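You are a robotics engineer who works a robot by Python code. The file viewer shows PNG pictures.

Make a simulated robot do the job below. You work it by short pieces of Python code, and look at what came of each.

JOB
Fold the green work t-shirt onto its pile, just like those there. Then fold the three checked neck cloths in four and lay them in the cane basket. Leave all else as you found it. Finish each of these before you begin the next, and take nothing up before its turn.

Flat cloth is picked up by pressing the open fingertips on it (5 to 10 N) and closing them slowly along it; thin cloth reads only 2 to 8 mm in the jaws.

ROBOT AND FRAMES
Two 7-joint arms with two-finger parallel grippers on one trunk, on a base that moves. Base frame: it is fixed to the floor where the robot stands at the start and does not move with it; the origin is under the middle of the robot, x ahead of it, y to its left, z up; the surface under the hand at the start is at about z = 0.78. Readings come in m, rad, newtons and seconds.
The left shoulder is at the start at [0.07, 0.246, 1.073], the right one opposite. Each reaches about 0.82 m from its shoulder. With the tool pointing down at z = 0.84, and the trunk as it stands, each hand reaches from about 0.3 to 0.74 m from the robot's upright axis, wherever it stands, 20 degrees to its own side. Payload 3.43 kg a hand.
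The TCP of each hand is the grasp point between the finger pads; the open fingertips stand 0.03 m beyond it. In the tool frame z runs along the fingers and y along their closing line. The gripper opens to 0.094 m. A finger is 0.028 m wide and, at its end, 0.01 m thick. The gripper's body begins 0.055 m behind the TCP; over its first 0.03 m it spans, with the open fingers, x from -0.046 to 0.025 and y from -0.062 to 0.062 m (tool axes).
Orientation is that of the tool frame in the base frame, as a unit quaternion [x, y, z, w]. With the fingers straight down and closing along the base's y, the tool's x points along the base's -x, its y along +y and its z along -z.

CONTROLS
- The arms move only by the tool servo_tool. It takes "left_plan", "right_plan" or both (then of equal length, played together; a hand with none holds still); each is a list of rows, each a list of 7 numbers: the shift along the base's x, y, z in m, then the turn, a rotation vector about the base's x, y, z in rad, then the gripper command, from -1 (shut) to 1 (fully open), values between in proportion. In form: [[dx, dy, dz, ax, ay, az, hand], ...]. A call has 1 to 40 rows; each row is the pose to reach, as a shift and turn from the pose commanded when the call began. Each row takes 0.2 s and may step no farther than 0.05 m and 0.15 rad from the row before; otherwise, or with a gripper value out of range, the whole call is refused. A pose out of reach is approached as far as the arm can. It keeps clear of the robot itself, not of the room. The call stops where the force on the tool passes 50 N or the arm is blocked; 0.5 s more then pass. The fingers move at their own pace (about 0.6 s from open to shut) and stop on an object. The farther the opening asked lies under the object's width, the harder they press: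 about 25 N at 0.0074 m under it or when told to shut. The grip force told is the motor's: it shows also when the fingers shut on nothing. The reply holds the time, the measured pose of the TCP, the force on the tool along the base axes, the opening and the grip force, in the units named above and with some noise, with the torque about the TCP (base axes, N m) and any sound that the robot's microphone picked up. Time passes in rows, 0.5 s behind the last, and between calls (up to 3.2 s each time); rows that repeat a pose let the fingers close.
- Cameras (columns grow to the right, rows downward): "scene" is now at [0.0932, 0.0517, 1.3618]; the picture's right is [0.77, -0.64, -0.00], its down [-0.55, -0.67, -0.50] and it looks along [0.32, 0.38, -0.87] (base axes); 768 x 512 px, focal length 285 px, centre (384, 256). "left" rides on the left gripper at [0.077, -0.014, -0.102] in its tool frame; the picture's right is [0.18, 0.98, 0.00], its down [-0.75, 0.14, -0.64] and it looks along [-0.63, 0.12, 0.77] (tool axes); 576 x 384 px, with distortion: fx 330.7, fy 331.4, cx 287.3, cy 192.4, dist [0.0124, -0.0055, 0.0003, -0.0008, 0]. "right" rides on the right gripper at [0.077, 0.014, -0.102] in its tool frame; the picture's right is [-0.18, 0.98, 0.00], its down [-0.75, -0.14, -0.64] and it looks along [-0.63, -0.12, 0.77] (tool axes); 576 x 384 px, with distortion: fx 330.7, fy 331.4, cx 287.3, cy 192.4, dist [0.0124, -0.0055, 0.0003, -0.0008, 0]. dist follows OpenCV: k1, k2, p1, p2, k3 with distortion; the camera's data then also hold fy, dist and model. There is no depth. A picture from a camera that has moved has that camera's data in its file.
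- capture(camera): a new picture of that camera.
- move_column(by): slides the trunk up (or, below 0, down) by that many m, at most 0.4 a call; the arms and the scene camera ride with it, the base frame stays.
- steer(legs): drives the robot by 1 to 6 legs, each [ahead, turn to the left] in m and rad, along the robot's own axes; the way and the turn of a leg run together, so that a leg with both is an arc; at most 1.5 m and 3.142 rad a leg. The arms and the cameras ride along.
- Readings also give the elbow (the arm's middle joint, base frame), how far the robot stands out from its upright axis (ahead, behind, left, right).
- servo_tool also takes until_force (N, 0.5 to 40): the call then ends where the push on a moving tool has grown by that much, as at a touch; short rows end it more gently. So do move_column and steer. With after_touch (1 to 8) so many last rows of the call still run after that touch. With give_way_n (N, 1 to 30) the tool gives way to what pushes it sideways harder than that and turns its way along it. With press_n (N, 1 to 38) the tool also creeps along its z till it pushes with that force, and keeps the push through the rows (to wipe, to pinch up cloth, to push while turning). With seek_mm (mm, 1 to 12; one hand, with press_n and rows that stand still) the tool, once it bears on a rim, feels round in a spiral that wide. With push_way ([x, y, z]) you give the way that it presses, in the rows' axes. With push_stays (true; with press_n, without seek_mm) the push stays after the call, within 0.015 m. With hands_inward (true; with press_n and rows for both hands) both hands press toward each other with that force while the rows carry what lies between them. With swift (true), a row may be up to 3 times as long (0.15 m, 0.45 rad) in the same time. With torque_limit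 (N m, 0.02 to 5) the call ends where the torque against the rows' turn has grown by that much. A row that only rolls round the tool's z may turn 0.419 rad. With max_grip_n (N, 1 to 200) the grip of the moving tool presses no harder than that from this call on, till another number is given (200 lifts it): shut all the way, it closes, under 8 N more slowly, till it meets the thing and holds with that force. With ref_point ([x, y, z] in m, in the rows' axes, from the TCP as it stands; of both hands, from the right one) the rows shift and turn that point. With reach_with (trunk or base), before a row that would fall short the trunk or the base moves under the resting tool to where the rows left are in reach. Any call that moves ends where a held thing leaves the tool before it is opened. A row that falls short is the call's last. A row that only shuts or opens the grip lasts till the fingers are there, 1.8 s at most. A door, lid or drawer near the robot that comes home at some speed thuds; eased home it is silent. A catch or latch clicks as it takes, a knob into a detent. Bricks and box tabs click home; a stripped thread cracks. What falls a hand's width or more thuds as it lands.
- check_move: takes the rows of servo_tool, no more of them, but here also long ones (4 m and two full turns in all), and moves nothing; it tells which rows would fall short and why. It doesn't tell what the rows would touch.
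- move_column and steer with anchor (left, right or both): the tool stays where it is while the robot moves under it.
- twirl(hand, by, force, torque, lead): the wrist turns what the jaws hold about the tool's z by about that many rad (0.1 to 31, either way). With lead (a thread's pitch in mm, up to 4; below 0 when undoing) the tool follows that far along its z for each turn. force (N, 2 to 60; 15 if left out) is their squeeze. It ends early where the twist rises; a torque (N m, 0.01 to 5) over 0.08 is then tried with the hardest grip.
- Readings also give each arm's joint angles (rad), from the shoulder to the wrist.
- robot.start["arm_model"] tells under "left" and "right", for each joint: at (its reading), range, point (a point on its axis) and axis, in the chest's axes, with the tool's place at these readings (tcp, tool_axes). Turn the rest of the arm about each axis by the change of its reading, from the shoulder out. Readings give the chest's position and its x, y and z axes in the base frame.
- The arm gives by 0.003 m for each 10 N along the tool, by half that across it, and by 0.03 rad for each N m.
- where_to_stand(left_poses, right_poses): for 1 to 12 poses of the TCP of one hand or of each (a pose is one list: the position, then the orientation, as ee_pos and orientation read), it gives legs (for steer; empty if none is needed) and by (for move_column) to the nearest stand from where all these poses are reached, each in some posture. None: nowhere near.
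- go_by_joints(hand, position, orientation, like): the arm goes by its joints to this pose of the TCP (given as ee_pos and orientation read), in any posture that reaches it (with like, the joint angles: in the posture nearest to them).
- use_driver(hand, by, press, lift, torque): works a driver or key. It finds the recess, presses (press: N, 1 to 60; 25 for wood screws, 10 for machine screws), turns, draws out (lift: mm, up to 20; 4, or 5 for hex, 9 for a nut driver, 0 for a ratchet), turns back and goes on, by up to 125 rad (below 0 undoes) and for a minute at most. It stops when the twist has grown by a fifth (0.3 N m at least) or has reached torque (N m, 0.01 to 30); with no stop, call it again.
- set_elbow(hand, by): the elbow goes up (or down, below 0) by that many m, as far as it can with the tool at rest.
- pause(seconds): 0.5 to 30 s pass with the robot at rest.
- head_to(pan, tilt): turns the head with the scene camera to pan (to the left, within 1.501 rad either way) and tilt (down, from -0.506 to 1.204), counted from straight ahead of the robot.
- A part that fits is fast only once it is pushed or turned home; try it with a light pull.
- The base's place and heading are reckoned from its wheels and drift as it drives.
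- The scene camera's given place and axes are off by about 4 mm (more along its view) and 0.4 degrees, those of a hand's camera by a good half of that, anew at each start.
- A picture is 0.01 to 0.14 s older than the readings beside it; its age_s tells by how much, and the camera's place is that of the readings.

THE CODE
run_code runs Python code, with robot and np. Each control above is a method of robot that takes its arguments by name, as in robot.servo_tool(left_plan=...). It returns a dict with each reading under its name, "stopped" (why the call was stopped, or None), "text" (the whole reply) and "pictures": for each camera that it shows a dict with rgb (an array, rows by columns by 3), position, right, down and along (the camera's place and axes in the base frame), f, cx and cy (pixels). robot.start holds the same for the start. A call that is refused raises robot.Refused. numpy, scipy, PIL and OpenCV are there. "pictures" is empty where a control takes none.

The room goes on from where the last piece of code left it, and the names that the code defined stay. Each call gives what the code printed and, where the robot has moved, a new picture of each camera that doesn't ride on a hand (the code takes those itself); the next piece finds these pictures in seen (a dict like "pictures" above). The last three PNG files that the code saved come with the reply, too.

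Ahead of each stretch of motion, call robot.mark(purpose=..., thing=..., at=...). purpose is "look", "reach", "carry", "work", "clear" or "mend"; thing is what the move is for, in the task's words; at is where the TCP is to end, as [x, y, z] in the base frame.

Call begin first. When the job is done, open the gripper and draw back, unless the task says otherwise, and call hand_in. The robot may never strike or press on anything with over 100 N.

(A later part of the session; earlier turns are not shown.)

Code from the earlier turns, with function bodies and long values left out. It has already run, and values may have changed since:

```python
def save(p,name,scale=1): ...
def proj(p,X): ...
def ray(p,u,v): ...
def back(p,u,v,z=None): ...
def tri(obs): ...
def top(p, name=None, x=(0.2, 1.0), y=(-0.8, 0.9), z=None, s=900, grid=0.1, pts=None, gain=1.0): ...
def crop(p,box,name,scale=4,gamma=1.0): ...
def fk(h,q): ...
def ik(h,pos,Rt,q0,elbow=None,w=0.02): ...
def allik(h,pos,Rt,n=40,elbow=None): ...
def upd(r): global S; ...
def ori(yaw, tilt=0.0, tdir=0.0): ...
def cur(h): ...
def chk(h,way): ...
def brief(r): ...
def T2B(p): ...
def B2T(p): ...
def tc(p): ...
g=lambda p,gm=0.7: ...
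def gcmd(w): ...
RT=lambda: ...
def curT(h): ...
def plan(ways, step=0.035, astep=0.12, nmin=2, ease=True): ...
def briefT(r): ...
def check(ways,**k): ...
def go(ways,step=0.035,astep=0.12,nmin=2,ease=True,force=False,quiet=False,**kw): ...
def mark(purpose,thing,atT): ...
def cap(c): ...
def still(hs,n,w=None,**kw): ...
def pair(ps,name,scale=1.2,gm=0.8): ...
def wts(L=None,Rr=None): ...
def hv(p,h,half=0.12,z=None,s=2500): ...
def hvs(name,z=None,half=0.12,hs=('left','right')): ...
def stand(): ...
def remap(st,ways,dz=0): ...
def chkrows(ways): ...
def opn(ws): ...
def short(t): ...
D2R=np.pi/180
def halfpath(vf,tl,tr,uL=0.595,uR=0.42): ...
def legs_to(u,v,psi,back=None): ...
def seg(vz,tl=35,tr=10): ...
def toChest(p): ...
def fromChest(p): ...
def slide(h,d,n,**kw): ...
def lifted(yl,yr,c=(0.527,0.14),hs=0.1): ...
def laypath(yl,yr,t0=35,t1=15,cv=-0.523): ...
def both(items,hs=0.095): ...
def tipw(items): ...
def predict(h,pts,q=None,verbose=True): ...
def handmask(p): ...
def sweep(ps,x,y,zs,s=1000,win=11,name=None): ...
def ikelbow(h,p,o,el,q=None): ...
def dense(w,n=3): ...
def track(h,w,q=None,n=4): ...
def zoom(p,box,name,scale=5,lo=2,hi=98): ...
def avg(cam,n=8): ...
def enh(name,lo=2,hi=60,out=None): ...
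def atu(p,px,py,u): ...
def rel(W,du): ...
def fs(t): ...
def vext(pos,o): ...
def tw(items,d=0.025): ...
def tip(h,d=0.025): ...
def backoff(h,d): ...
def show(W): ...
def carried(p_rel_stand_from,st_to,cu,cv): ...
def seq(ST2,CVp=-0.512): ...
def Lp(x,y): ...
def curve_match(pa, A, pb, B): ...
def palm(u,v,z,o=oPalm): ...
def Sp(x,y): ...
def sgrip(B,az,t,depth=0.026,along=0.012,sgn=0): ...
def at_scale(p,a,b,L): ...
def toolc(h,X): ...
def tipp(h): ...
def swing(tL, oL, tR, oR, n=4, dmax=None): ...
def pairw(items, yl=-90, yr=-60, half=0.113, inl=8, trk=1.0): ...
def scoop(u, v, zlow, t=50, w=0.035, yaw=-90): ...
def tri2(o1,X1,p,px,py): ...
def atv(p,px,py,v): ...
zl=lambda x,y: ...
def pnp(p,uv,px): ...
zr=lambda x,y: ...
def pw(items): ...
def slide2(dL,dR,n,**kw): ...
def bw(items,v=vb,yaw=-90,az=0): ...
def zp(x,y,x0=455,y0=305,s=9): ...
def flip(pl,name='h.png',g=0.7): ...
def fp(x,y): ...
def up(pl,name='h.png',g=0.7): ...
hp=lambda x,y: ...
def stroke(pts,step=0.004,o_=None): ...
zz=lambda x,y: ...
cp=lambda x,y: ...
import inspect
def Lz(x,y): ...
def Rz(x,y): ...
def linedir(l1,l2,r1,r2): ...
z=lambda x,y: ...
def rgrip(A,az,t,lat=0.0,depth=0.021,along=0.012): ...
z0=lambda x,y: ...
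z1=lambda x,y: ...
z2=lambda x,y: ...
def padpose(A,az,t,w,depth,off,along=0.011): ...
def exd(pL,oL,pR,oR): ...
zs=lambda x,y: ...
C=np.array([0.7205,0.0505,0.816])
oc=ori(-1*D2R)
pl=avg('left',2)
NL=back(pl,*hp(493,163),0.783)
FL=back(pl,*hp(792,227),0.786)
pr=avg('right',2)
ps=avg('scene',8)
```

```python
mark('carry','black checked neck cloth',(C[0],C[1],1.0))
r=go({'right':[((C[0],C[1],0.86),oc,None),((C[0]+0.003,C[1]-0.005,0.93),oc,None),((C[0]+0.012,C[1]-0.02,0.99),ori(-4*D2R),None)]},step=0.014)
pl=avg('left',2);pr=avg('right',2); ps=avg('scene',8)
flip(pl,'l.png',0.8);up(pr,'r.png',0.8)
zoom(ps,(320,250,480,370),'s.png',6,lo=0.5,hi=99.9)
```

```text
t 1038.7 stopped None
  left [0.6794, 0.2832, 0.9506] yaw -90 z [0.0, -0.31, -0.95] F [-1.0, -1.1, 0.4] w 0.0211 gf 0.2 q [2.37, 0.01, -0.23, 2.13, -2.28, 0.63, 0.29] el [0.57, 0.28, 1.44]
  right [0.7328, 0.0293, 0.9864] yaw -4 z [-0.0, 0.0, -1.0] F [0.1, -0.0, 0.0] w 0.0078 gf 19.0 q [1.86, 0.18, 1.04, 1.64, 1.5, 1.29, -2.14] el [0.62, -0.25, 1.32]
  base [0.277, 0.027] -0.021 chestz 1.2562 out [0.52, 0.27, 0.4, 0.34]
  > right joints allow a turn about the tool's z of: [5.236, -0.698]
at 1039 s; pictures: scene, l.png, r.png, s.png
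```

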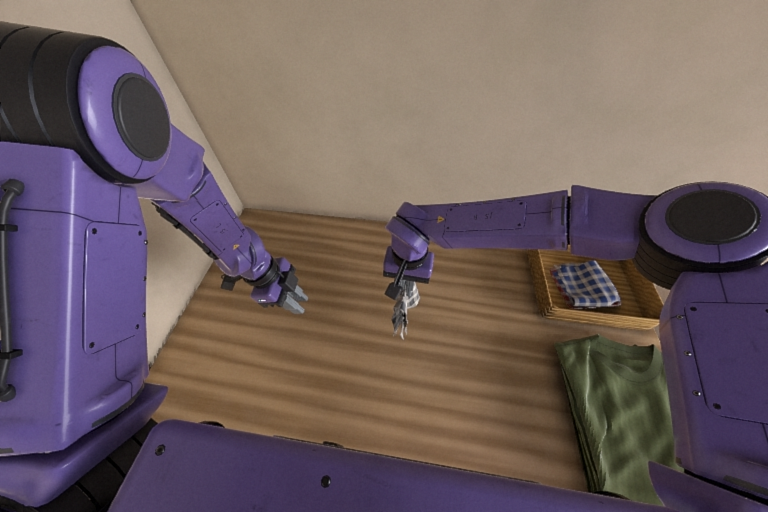

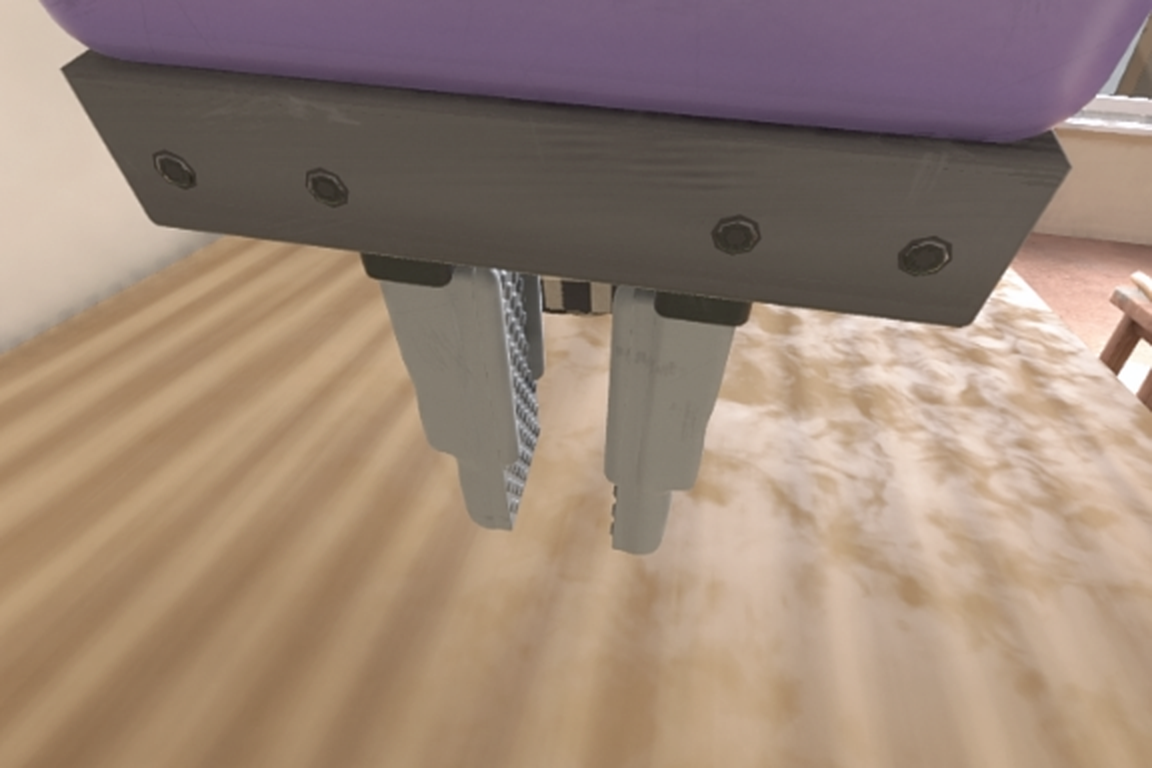

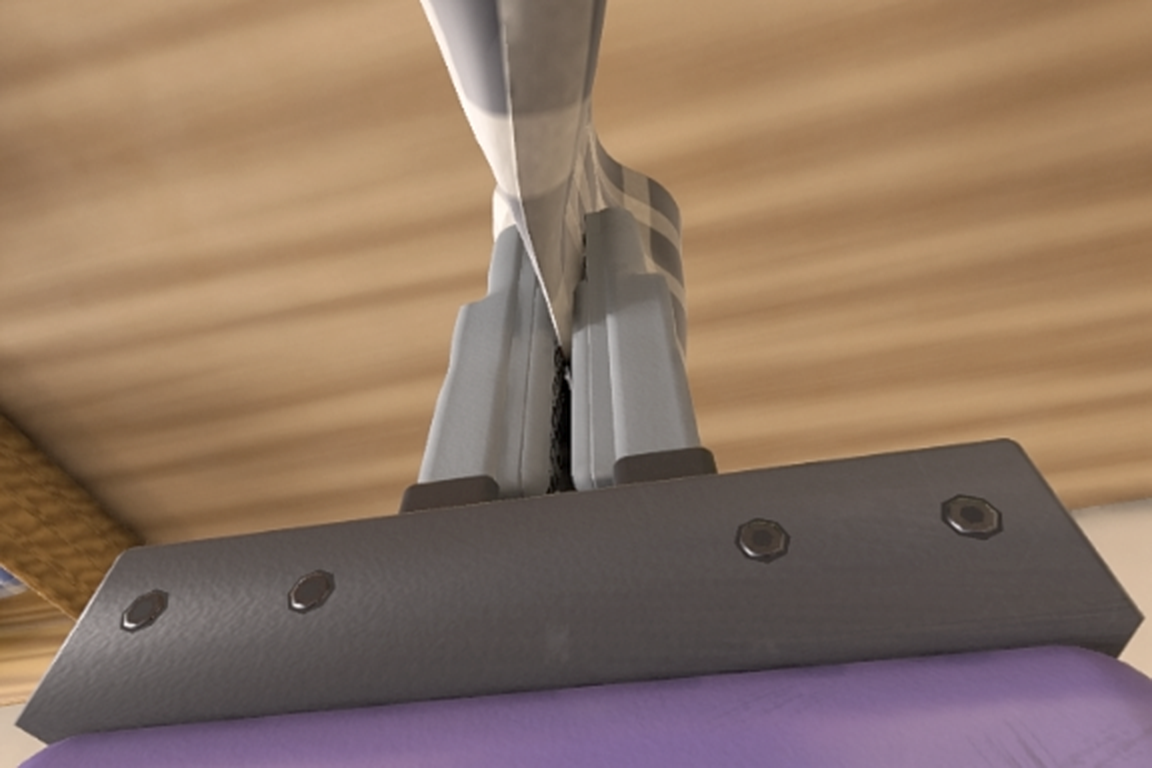

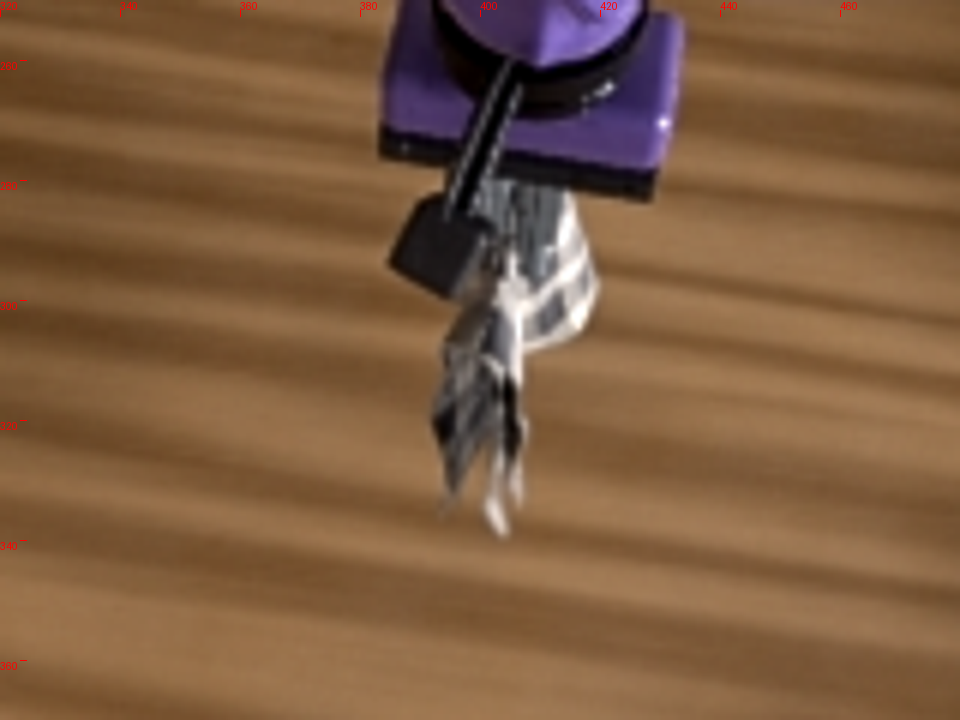

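```python
ps_b=avg('scene',10)
zoom(ps_b,(520,230,680,335),'b.png',6,lo=0.5,hi=99.9)
WR=tw([((0.80,-0.10,1.01),ori(-30*D2R,8*D2R,0),None),((0.91,-0.34,1.01),ori(-70*D2R,22*D2R,0),None),((0.962,-0.465,0.99),ori(-87*D2R,30*D2R,0),None),((0.976,-0.505,0.938),ori(-90*D2R,33*D2R,0),None)],0.03)
W={'right':WR}
print(check(W,step=0.03))
mark('carry','black checked neck cloth',(0.875,-0.51,0.85))
r=go(W,step=0.03)
pr=avg('right',2); ps=avg('scene',8)
up(pr,'r.png',0.8)
zoom(ps,(520,200,680,335),'s.png',6,lo=0.5,hi=99.9)
```

```text
23 rows: every row is in reach
t 1044.7 stopped None
  left [0.6794, 0.283, 0.9508] yaw -90 z [0.0, -0.31, -0.95] F [-0.7, -1.0, 0.8] w 0.0211 gf 0.0 q [2.37, 0.01, -0.23, 2.13, -2.28, 0.63, 0.29] el [0.57, 0.28, 1.44]
  right [0.959, -0.5048, 0.9633] yaw -90 z [0.54, -0.0, -0.84] F [0.6, 1.6, -1.2] w 0.0078 gf 18.5 q [1.5, 0.85, 1.14, 0.75, 1.85, 0.76, -2.03] el [0.55, -0.42, 1.22]
  base [0.277, 0.027] -0.021 chestz 1.2562 out [0.72, 0.27, 0.4, 0.58]
  > right joints allow a turn about the tool's z of: [5.236, -0.873]
at 1045 s; pictures: scene, b.png, r.png, s.png
```

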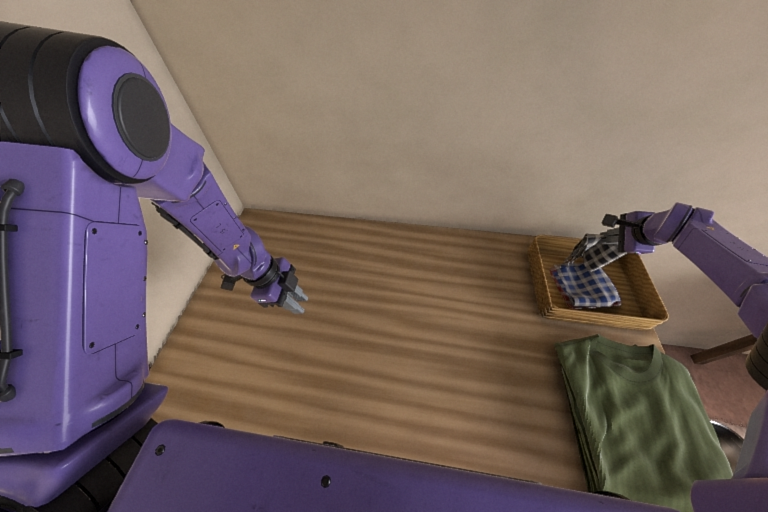

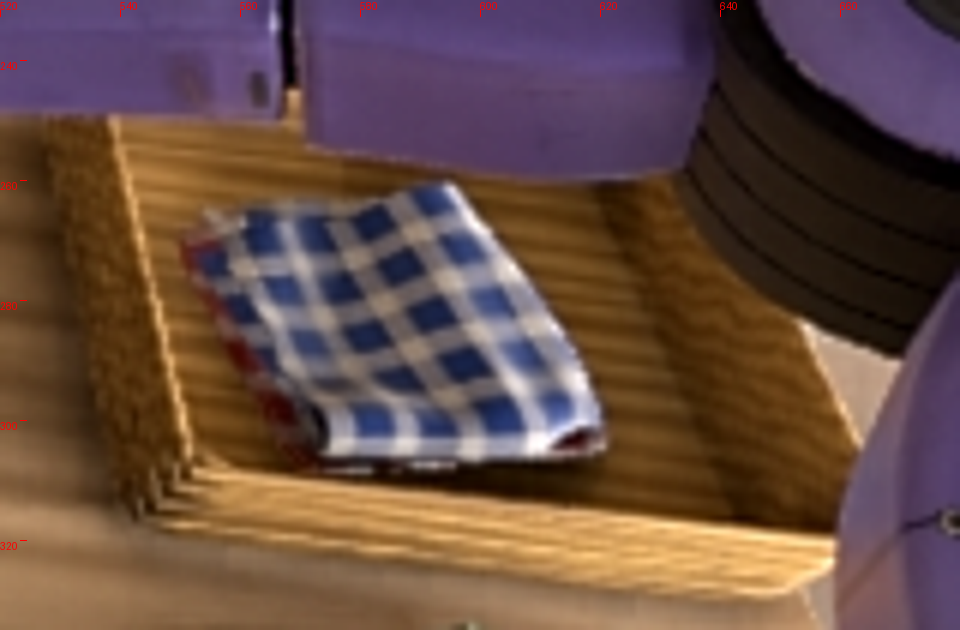

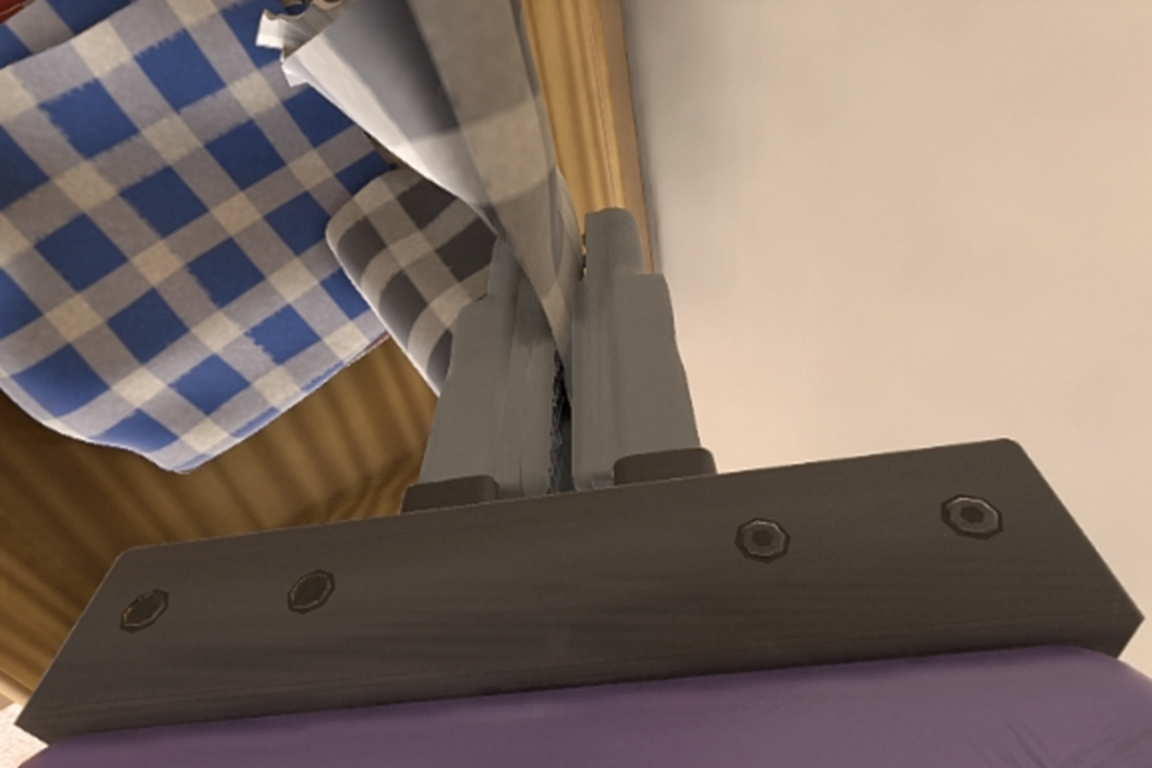

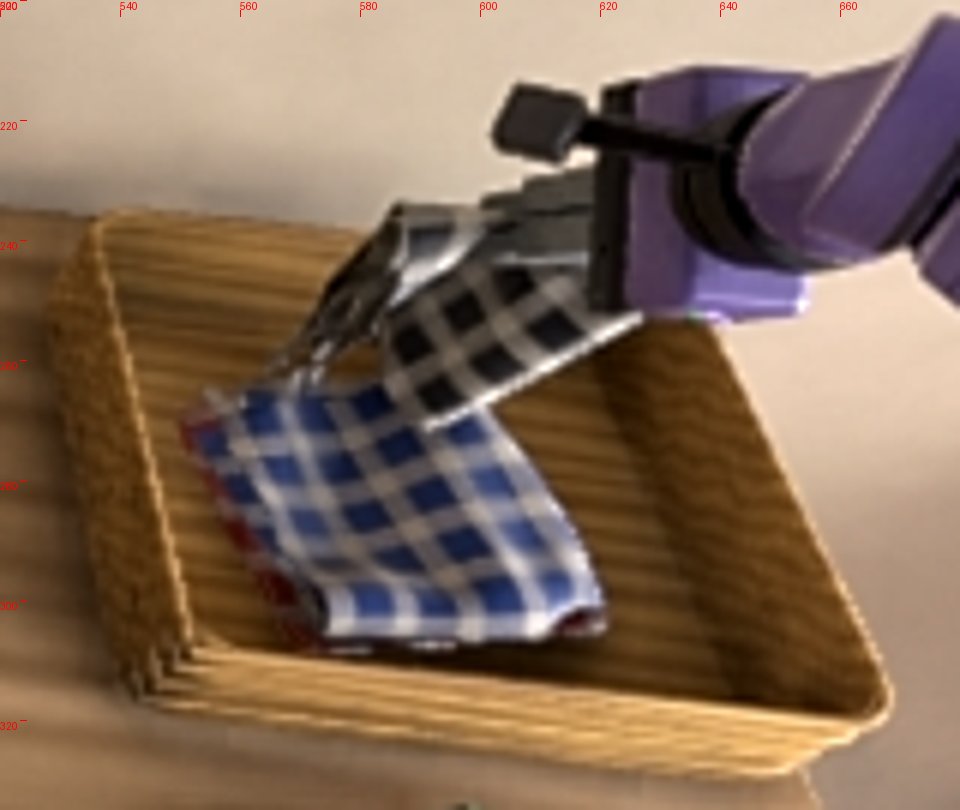

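```python
W={'right':bw([(0.979,0.908,35),(0.963,0.883,35),(0.936,0.866,33),(0.897,0.857,28)],v=-0.507)}
print(check(W,step=0.011))
mark('carry','black checked neck cloth',(0.872,-0.51,0.85))
r=go(W,step=0.011)
pr=avg('right',2); ps=avg('scene',8)
up(pr,'r.png',0.8)
zoom(ps,(520,200,680,335),'s.png',6,lo=0.5,hi=99.9)
```

```text
14 rows: every row is in reach
t 1048.0 stopped None
  left [0.6794, 0.283, 0.9507] yaw -90 z [0.0, -0.31, -0.95] F [-1.0, -1.0, 0.6] w 0.0211 gf 0.0 q [2.37, 0.01, -0.23, 2.13, -2.28, 0.63, 0.29] el [0.57, 0.28, 1.44]
  right [0.8834, -0.5069, 0.8838] yaw -90 z [0.47, -0.0, -0.88] F [1.0, 0.9, -0.7] w 0.0078 gf 18.9 q [1.44, 1.02, 1.07, 1.03, 1.76, 0.62, -1.85] el [0.51, -0.46, 1.21]
  base [0.277, 0.027] -0.021 chestz 1.2562 out [0.64, 0.27, 0.4, 0.58]
  > right joints allow a turn about the tool's z of: [5.236, -1.047]
at 1048 s; pictures: scene, r.png, s.png
```

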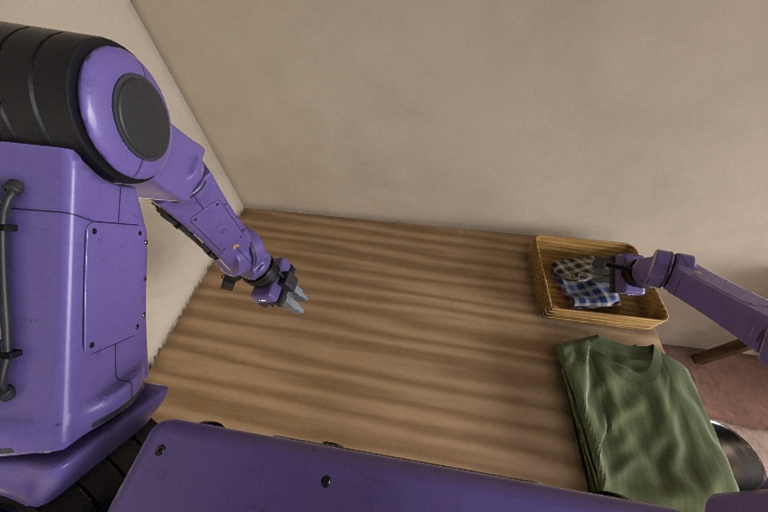

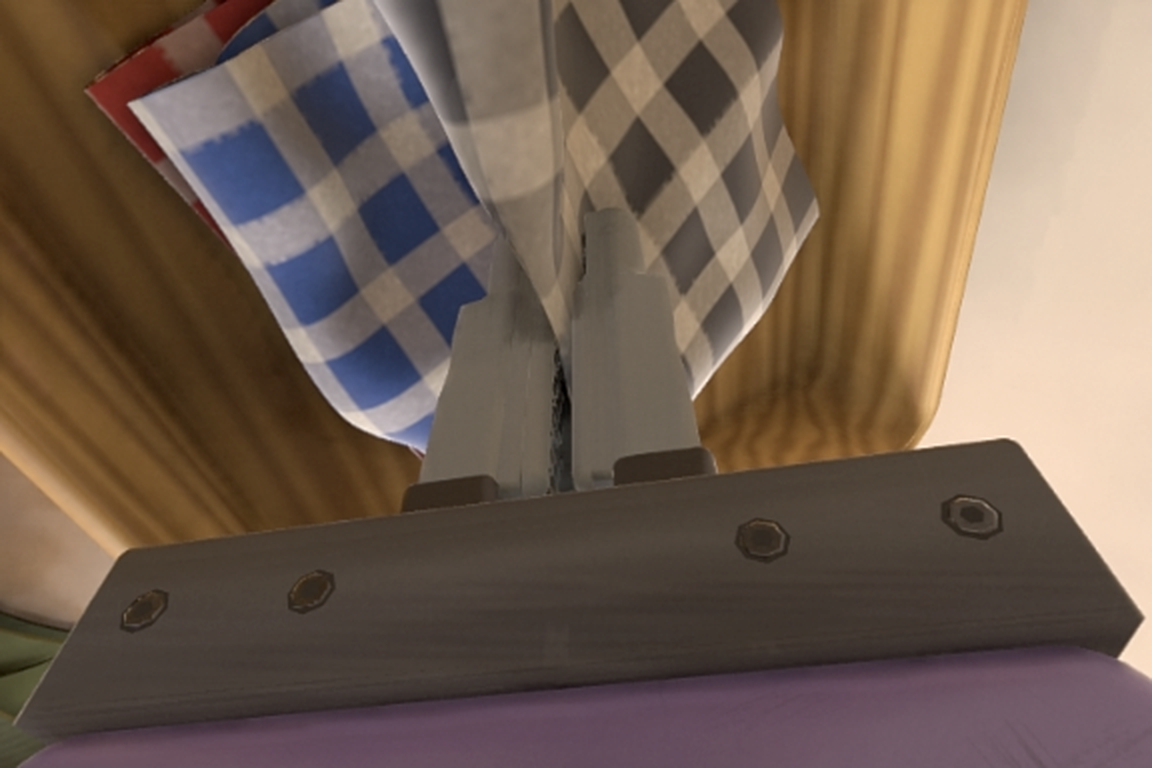

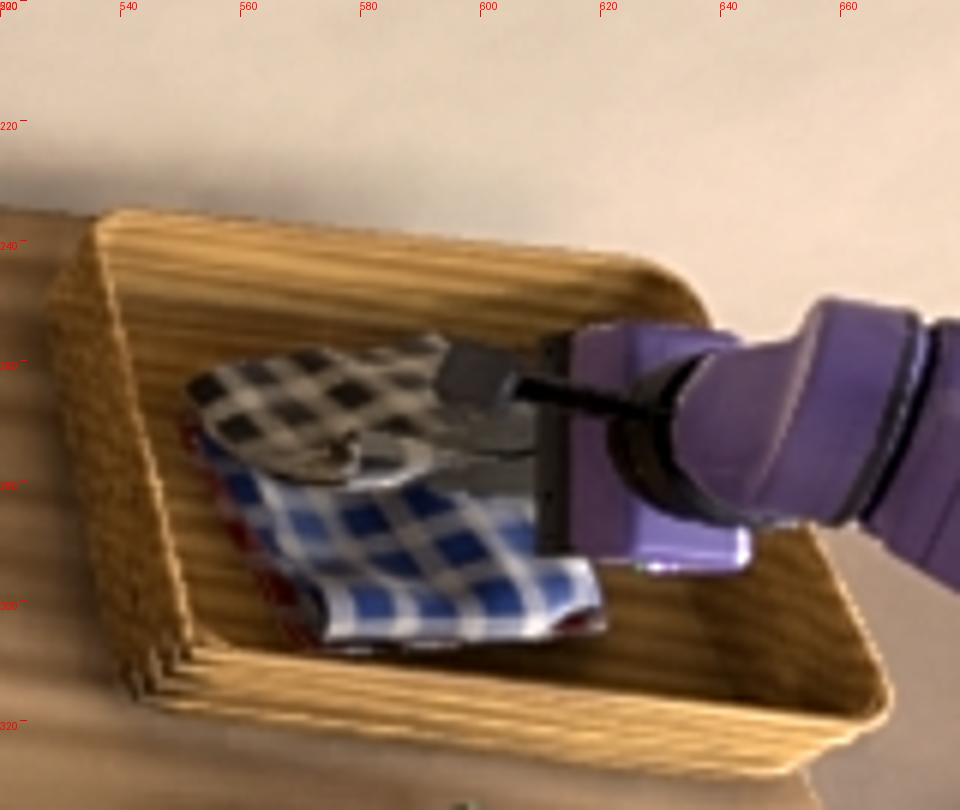

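```python
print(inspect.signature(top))
pr=avg('right',6);ps=avg('scene',12)
top(pr,'t1.png',x=(0.78,1.08),y=(-0.66,-0.36),z=0.802,s=3000,grid=0.02)
top(ps,'t2.png',x=(0.78,1.08),y=(-0.66,-0.36),z=0.802,s=3000,grid=0.02)
zs=lambda x,y:zp(x,y,520,200,6)
print(tri([(pr,*hp(820,215)),(ps,*zs(440,335))]))
```

```text
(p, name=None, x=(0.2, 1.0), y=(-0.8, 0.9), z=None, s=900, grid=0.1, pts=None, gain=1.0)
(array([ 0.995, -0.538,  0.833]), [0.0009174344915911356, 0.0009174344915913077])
at 1048 s; pictures: t1.png, t2.png
```

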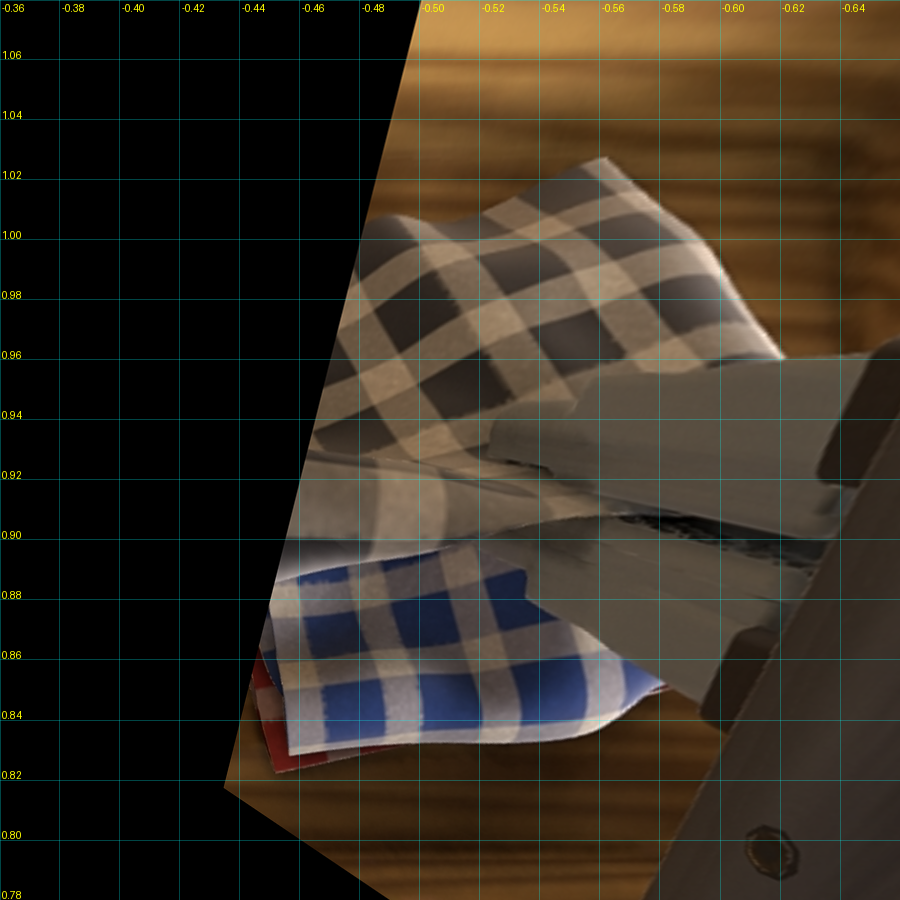

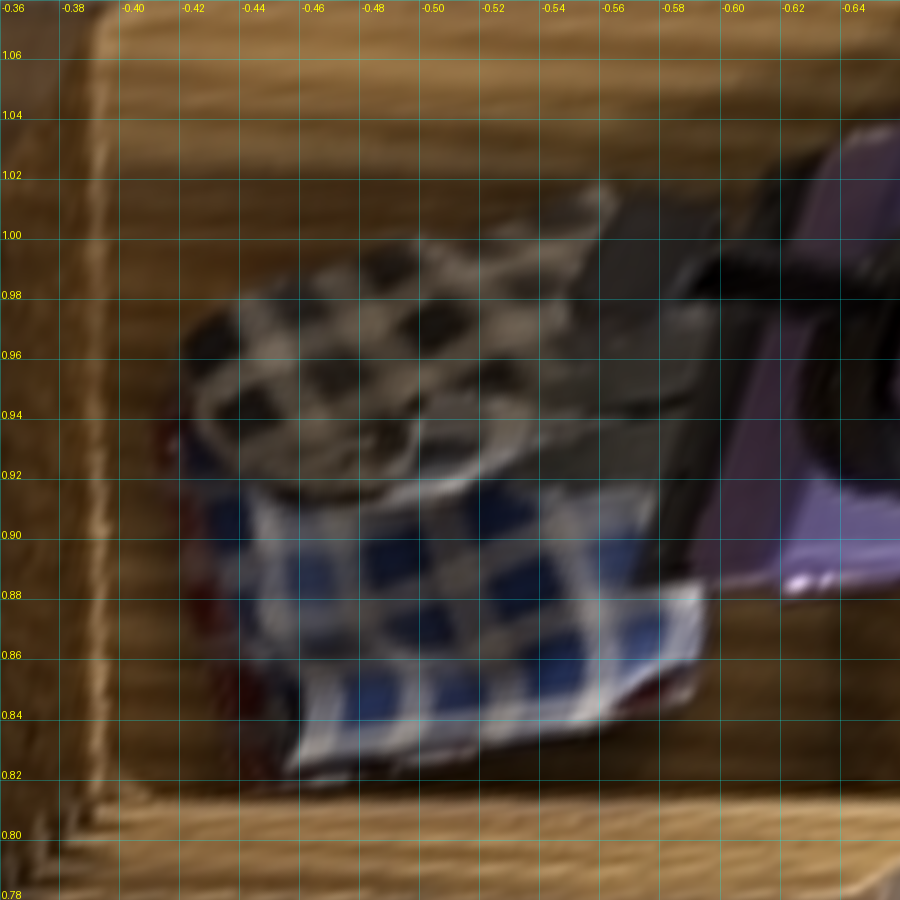

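```python
W={'right':tw([((0.892,-0.509,0.845),ori(-87*D2R,34*D2R,3*D2R),None),((0.888,-0.511,0.835),ori(-84*D2R,38*D2R,6*D2R),None)],0.03)}
p_,o_,_=W['right'][-1]
print([ (np.array(p_)+o_.apply([x,-0.062,-0.055])).round(3) for x in (-0.046,0.025)])
print(check(W,step=0.007,astep=0.05))
mark('carry','black checked neck cloth',p_)
r=go(W,step=0.007,astep=0.05,until_force=6)
pr=avg('right',4); ps=avg('scene',10)
up(pr,'r.png',0.8)
zoom(ps,(520,200,680,335),'s.png',6,lo=0.5,hi=99.9)
top(pr,'t1.png',x=(0.78,1.08),y=(-0.66,-0.36),z=0.804,s=3000,grid=0.02)
```

```text
[array([ 0.792, -0.567,  0.864]), array([ 0.785, -0.497,  0.864])]
7 rows: every row is in reach
t 1050.5 stopped None
  left [0.6795, 0.283, 0.9507] yaw -90 z [0.0, -0.31, -0.95] F [-0.8, -0.9, 0.8] w 0.0211 gf 0.0 q [2.37, 0.01, -0.23, 2.13, -2.28, 0.63, 0.29] el [0.57, 0.28, 1.44]
  right [0.8689, -0.513, 0.8584] yaw -84 z [0.61, 0.07, -0.79] F [0.9, 1.7, -1.0] w 0.0078 gf 19.2 q [1.21, 1.11, 1.29, 1.06, 2.04, 0.39, -2.21] el [0.48, -0.47, 1.19]
  base [0.277, 0.027] -0.021 chestz 1.2562 out [0.63, 0.27, 0.4, 0.6]
  > right joints allow a turn about the tool's z of: [5.585, -0.873]
at 1050 s; pictures: scene, r.png, s.png, t1.png
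```

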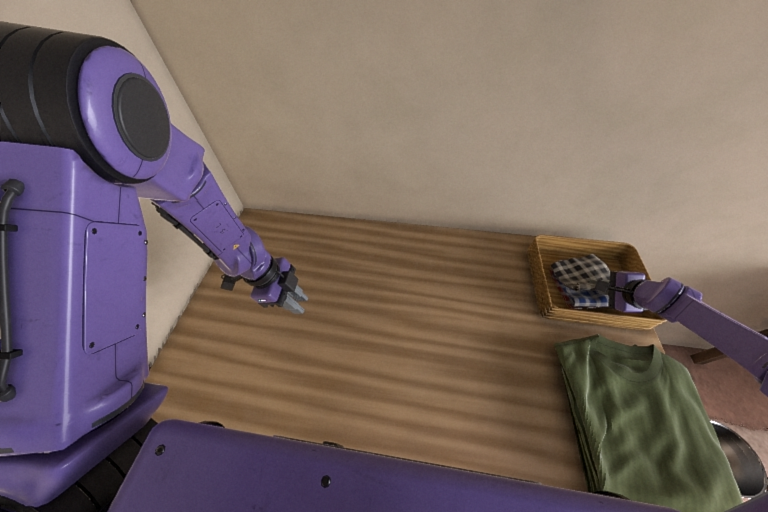

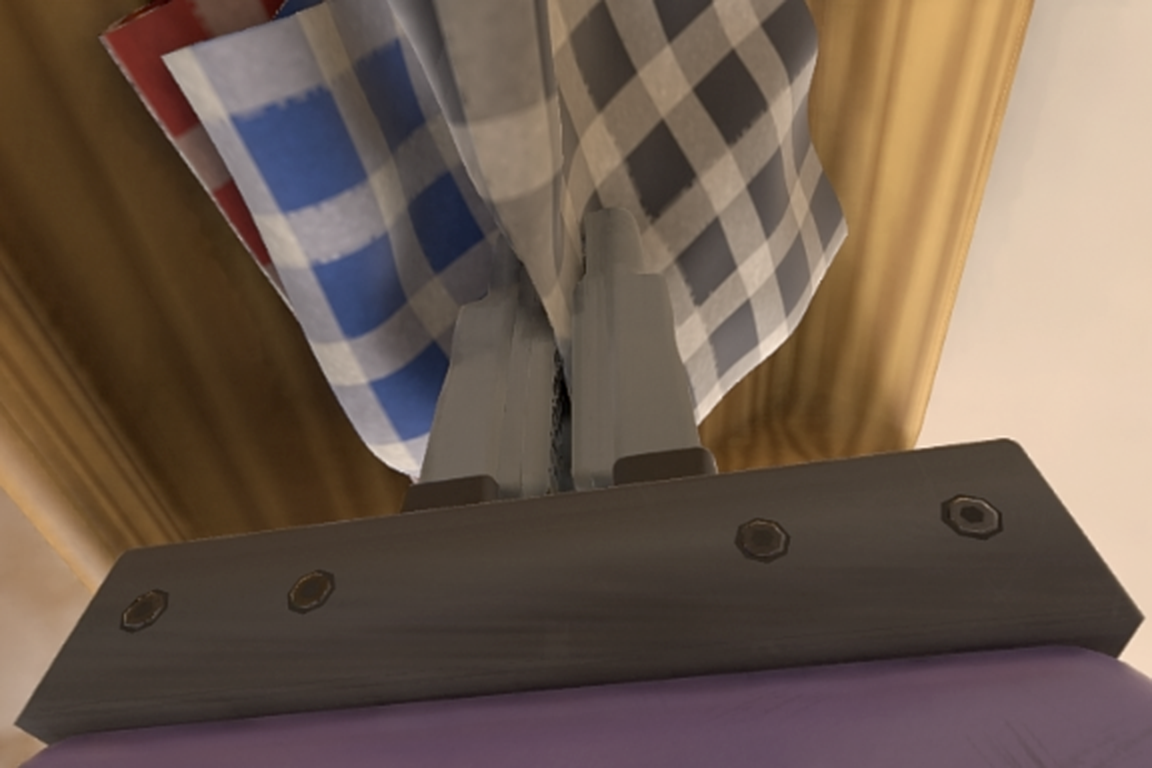

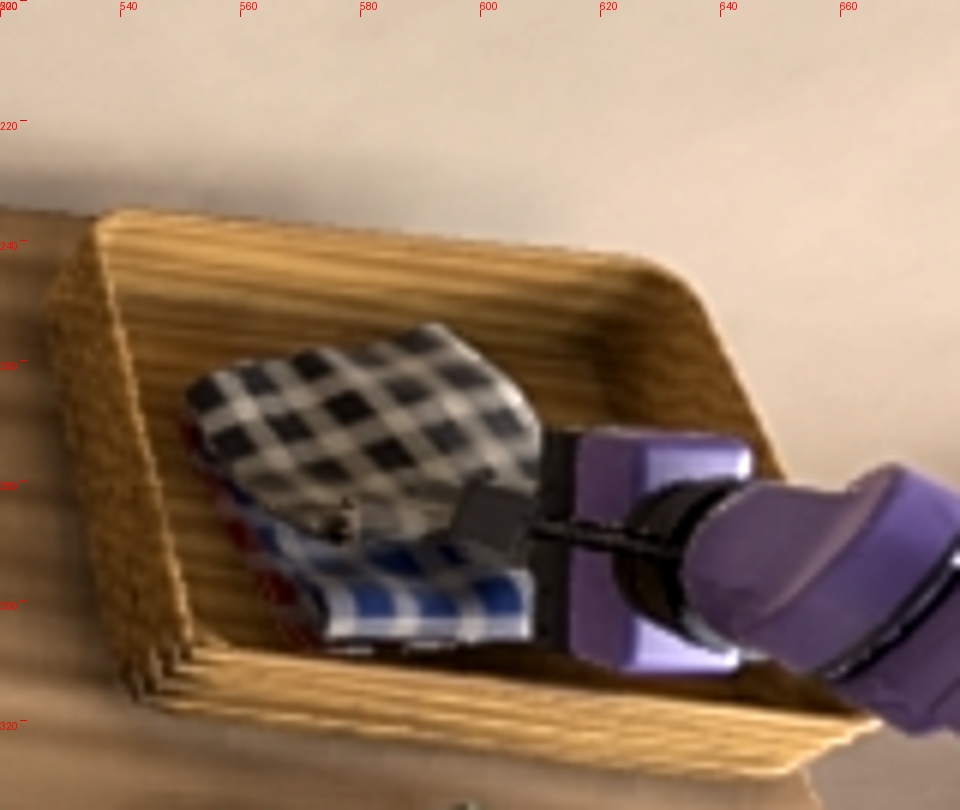

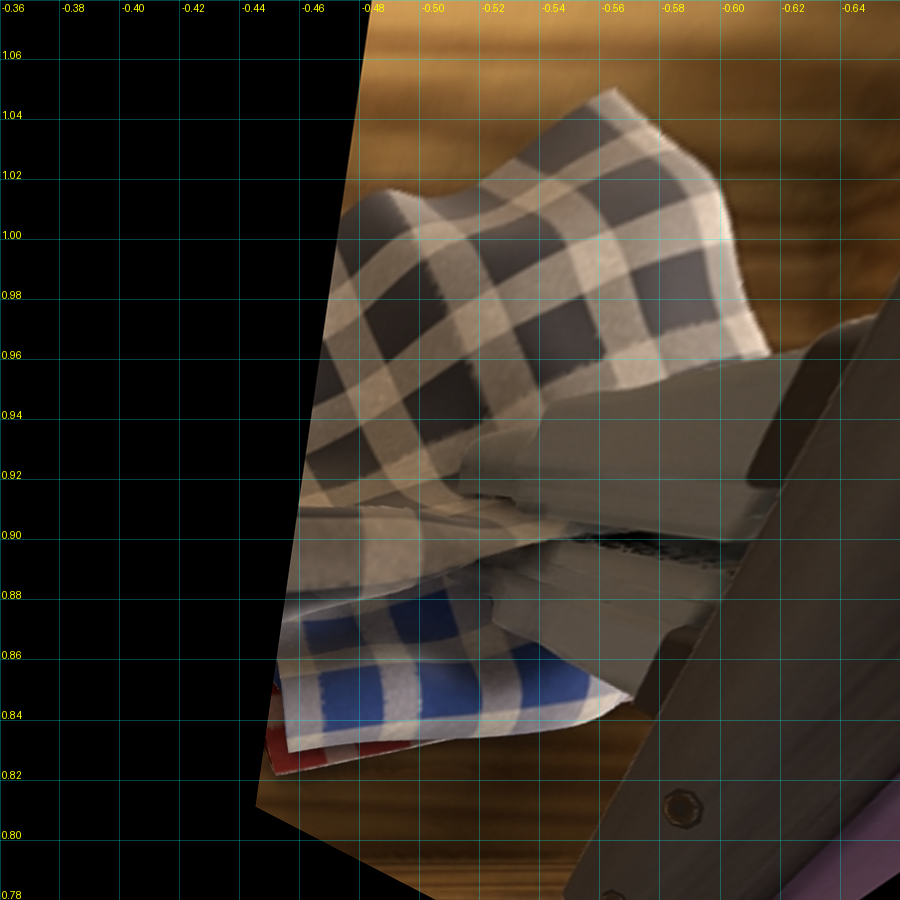

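```python
zs=lambda x,y:zp(x,y,520,200,6)
print(tri([(pr,*hp(848,235)),(ps,*zs(436,323))]))
print(tri([(pr,*hp(795,335)),(ps,*zs(515,390))]))
print(tri([(pr,*hp(815,35)),(ps,*zs(330,347))]))
zoom(pr,(270,0,450,230),'r.png',4.5,lo=0,hi=100)
zoom(ps,(545,245,625,315),'s.png',12,lo=0.5,hi=99.9)
```

```text
(array([ 1.004, -0.54 ,  0.831]), [0.0014284435463621957, 0.001428443546362362])
(array([ 0.945, -0.544,  0.857]), [0.0004280265338972733, 0.0004280265338973038])
(array([ 0.978, -0.477,  0.832]), [0.0019018367897776253, 0.00190183678977771])
at 1050 s; pictures: r.png, s.png
```

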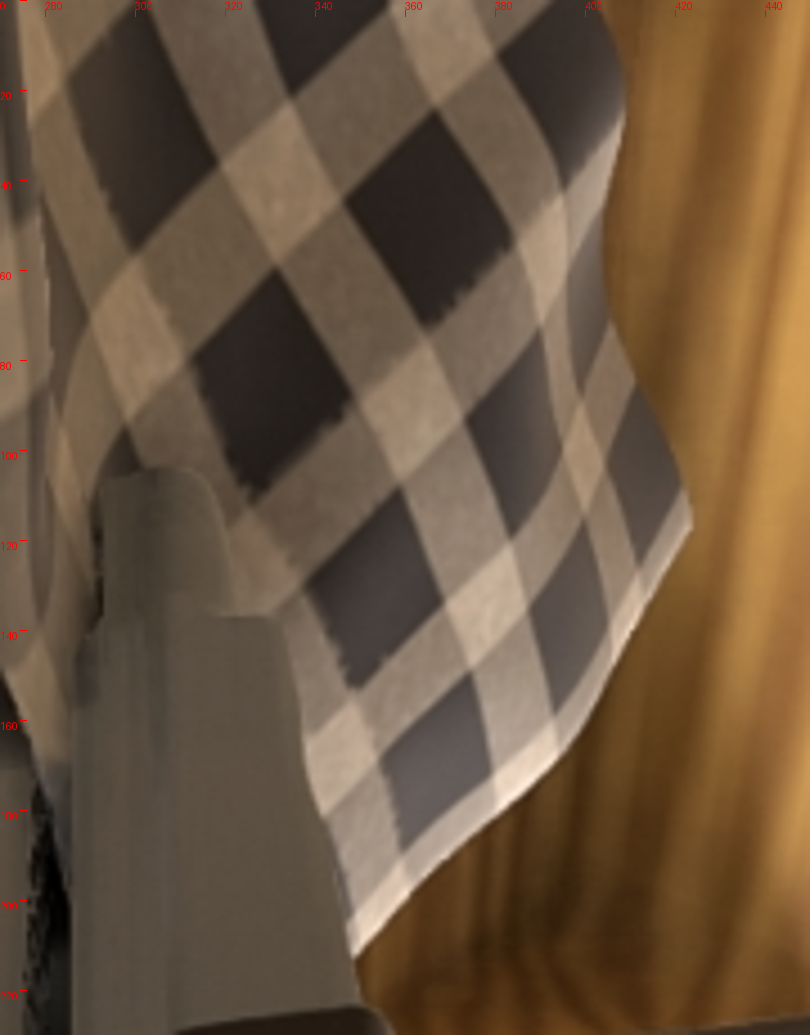

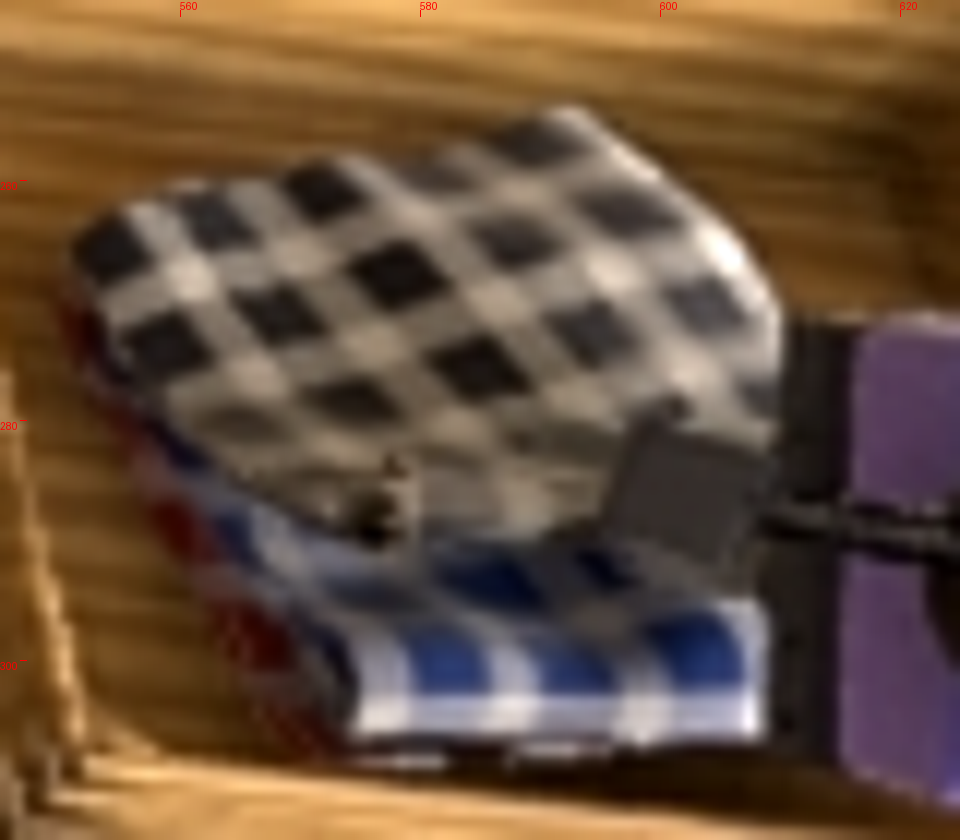

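```python
zr=lambda x,y:zp(x,y,270,0,4.5);zs=lambda x,y:zp(x,y,545,245,12)
for n,a,b in [('R1c5',(650,460),(533,145)),('R1c4',(590,280),(428,175)),('R1c3',(570,90),(325,192)),('R2c5',(572,610),(628,212)),('R2c4',(505,440),(515,242)),('R2c3',(428,220),(395,275)),('R2c2',(320,20),(278,315)),('R3c5',(438,760),(702,305)),('R3c4',(372,590),(592,335)),('R3c3',(272,380),(478,370)),('R3c2',(145,130),(350,400))]:
    X,res=tri([(pr,*zr(*a)),(ps,*zs(*b))]);print(n,X,round(res[0],4))
print('blue corner',tri([(pr,*hp(163,55)),(ps,*zs(357,738))]),tipp('right'))
```

```text
R1c5 [ 0.988 -0.525  0.833] 0.0009
R1c4 [ 0.98  -0.5    0.826] 0.0006
R1c3 [ 0.976 -0.477  0.822] 0.0021
R2c5 [ 0.963 -0.535  0.841] 0.0005
R2c4 [ 0.957 -0.512  0.832] 0.0011
R2c3 [ 0.95  -0.486  0.824] 0.0016
R2c2 [ 0.947 -0.466  0.807] 0.0029
R3c5 [ 0.933 -0.542  0.845] 0.001
R3c4 [ 0.925 -0.518  0.84 ] 0.0015
R3c3 [ 0.919 -0.495  0.829] 0.0017
R3c2 [ 0.917 -0.472  0.813] 0.0014
blue corner (array([ 0.829, -0.457,  0.799]), [0.0015470370690782798, 0.0015470370690786198]) [ 0.887 -0.511  0.835]
at 1050 s; pictures: none, as the robot has not moved
```

```python
def campose(pic,h,p,o):
    p0,o0=curT(h);q=dict(pic);Rr=o*o0.inv()
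    q['position']=np.array(p)+Rr.apply(np.asarray(pic['position'])-p0)
    for k in ('right','down','along'):q[k]=Rr.apply(np.asarray(pic[k]))
    return q
prh=campose(pr,'right',(0.959,-0.5048,0.9633),ori(-90*D2R,33*D2R,0))
z6=lambda x,y:zp(x,y,520,200,6)
print('tip',np.array([0.959,-0.5048,0.9633])+0.03*ori(-90*D2R,33*D2R,0).as_matrix()[:,2])
for n,a,b in [('bottom closed corner',(328,235),(428,430)),('hem bulge',(385,172),(383,335)),('hem bulge2',(385,172),(400,310)),('open c',(258,40),(285,385)),('open c2',(290,85),(312,385)),('open c3',(265,12),(245,395))]:
    X,res=tri([(prh,*hp(*a)),(ps,*z6(*b))]);print(n,X,round(res[0],4))
# at tilt 0
pr0_=campose(pr,'right',(0.7328,0.0293,0.9864),ori(-4*D2R))
z7=lambda x,y:zp(x,y,320,250,6)
for n,a,b in [('right half bulge',(494,200),(597,290)),('right half hem',(500,185),(530,352))]:
    X,res=tri([(pr0_,*hp(*a)),(ps,*z7(*b))]);print(n,X,round(res[0],4))
for q in [(597,290),(580,335),(530,352),(500,537),(520,505),(445,515)]:
    print(q,[back(ps,*z7(*q),z).round(3) for z in (0.84,0.86)])
for q in [(680,200),(665,185),(600,145),(686,350)]:
    print('L half',q,[back(pr0_,*hp(*q),z).round(3) for z in (0.84,0.86)])
```

```text
tip [ 0.975 -0.505  0.938]
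bottom closed corner [ 0.943 -0.522  0.82 ] 0.0021
hem bulge [ 0.964 -0.489  0.863] 0.0043
hem bulge2 [ 0.957 -0.48   0.891] 0.0042
open c [ 0.95  -0.454  0.831] 0.0034
open c2 [ 0.953 -0.467  0.831] 0.0029
open c3 [ 0.96  -0.45   0.805] 0.0045
right half bulge [ 0.752 -0.007  0.869] 0.0068
right half hem [0.72  0.013 0.901] 0.0097
(597, 290) [array([ 0.774, -0.012,  0.84 ]), array([ 0.763, -0.011,  0.86 ])]
(580, 335) [array([ 0.75 , -0.006,  0.84 ]), array([ 0.74 , -0.005,  0.86 ])]
(530, 352) [array([0.739, 0.016, 0.84 ]), array([0.729, 0.016, 0.86 ])]
(500, 537) [array([0.653, 0.021, 0.84 ]), array([0.646, 0.022, 0.86 ])]
(520, 505) [array([0.668, 0.014, 0.84 ]), array([0.66 , 0.015, 0.86 ])]
(445, 515) [array([0.659, 0.045, 0.84 ]), array([0.652, 0.045, 0.86 ])]
L half (680, 200) [array([0.776, 0.062, 0.84 ]), array([0.767, 0.061, 0.86 ])]
L half (665, 185) [array([0.769, 0.057, 0.84 ]), array([0.76 , 0.057, 0.86 ])]
L half (600, 145) [array([0.747, 0.036, 0.84 ]), array([0.74 , 0.038, 0.86 ])]
L half (686, 350) [array([0.851, 0.053, 0.84 ]), array([0.835, 0.053, 0.86 ])]
at 1050 s; pictures: none, as the robot has not moved
```

```python
WR=tw([((0.893,-0.512,0.885),ori(-85*D2R,38*D2R,5*D2R),None),((0.935,-0.518,0.935),ori(-87*D2R,40*D2R,3*D2R),None),((1.01,-0.53,0.938),ori(-88*D2R,43*D2R,2*D2R),None)],0.03)
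W={'right':WR}
print(check(W,step=0.016))
mark('mend','black checked neck cloth',WR[-1][0])
r=go(W,step=0.016)
pr=avg('right',3); ps=avg('scene',10)
up(pr,'r.png',0.8)
zoom(ps,(535,210,645,315),'s.png',9,lo=0.5,hi=99.9)
```

```text
14 rows: every row is in reach
t 1054.0 stopped None
  left [0.6795, 0.2829, 0.9507] yaw -90 z [0.0, -0.31, -0.95] F [-0.8, -0.9, 0.8] w 0.0211 gf 0.0 q [2.37, 0.01, -0.23, 2.13, -2.28, 0.63, 0.29] el [0.57, 0.28, 1.44]
  right [0.9889, -0.5303, 0.9596] yaw -88 z [0.68, 0.02, -0.73] F [0.6, 0.8, -2.0] w 0.0078 gf 18.4 q [1.3, 0.68, 1.45, 0.32, 2.08, 0.74, -2.5] el [0.57, -0.38, 1.18]
  base [0.277, 0.027] -0.021 chestz 1.2562 out [0.76, 0.27, 0.4, 0.61]
  > right joints allow a turn about the tool's z of: [5.585, -0.524]
at 1054 s; pictures: scene, r.png, s.png
```

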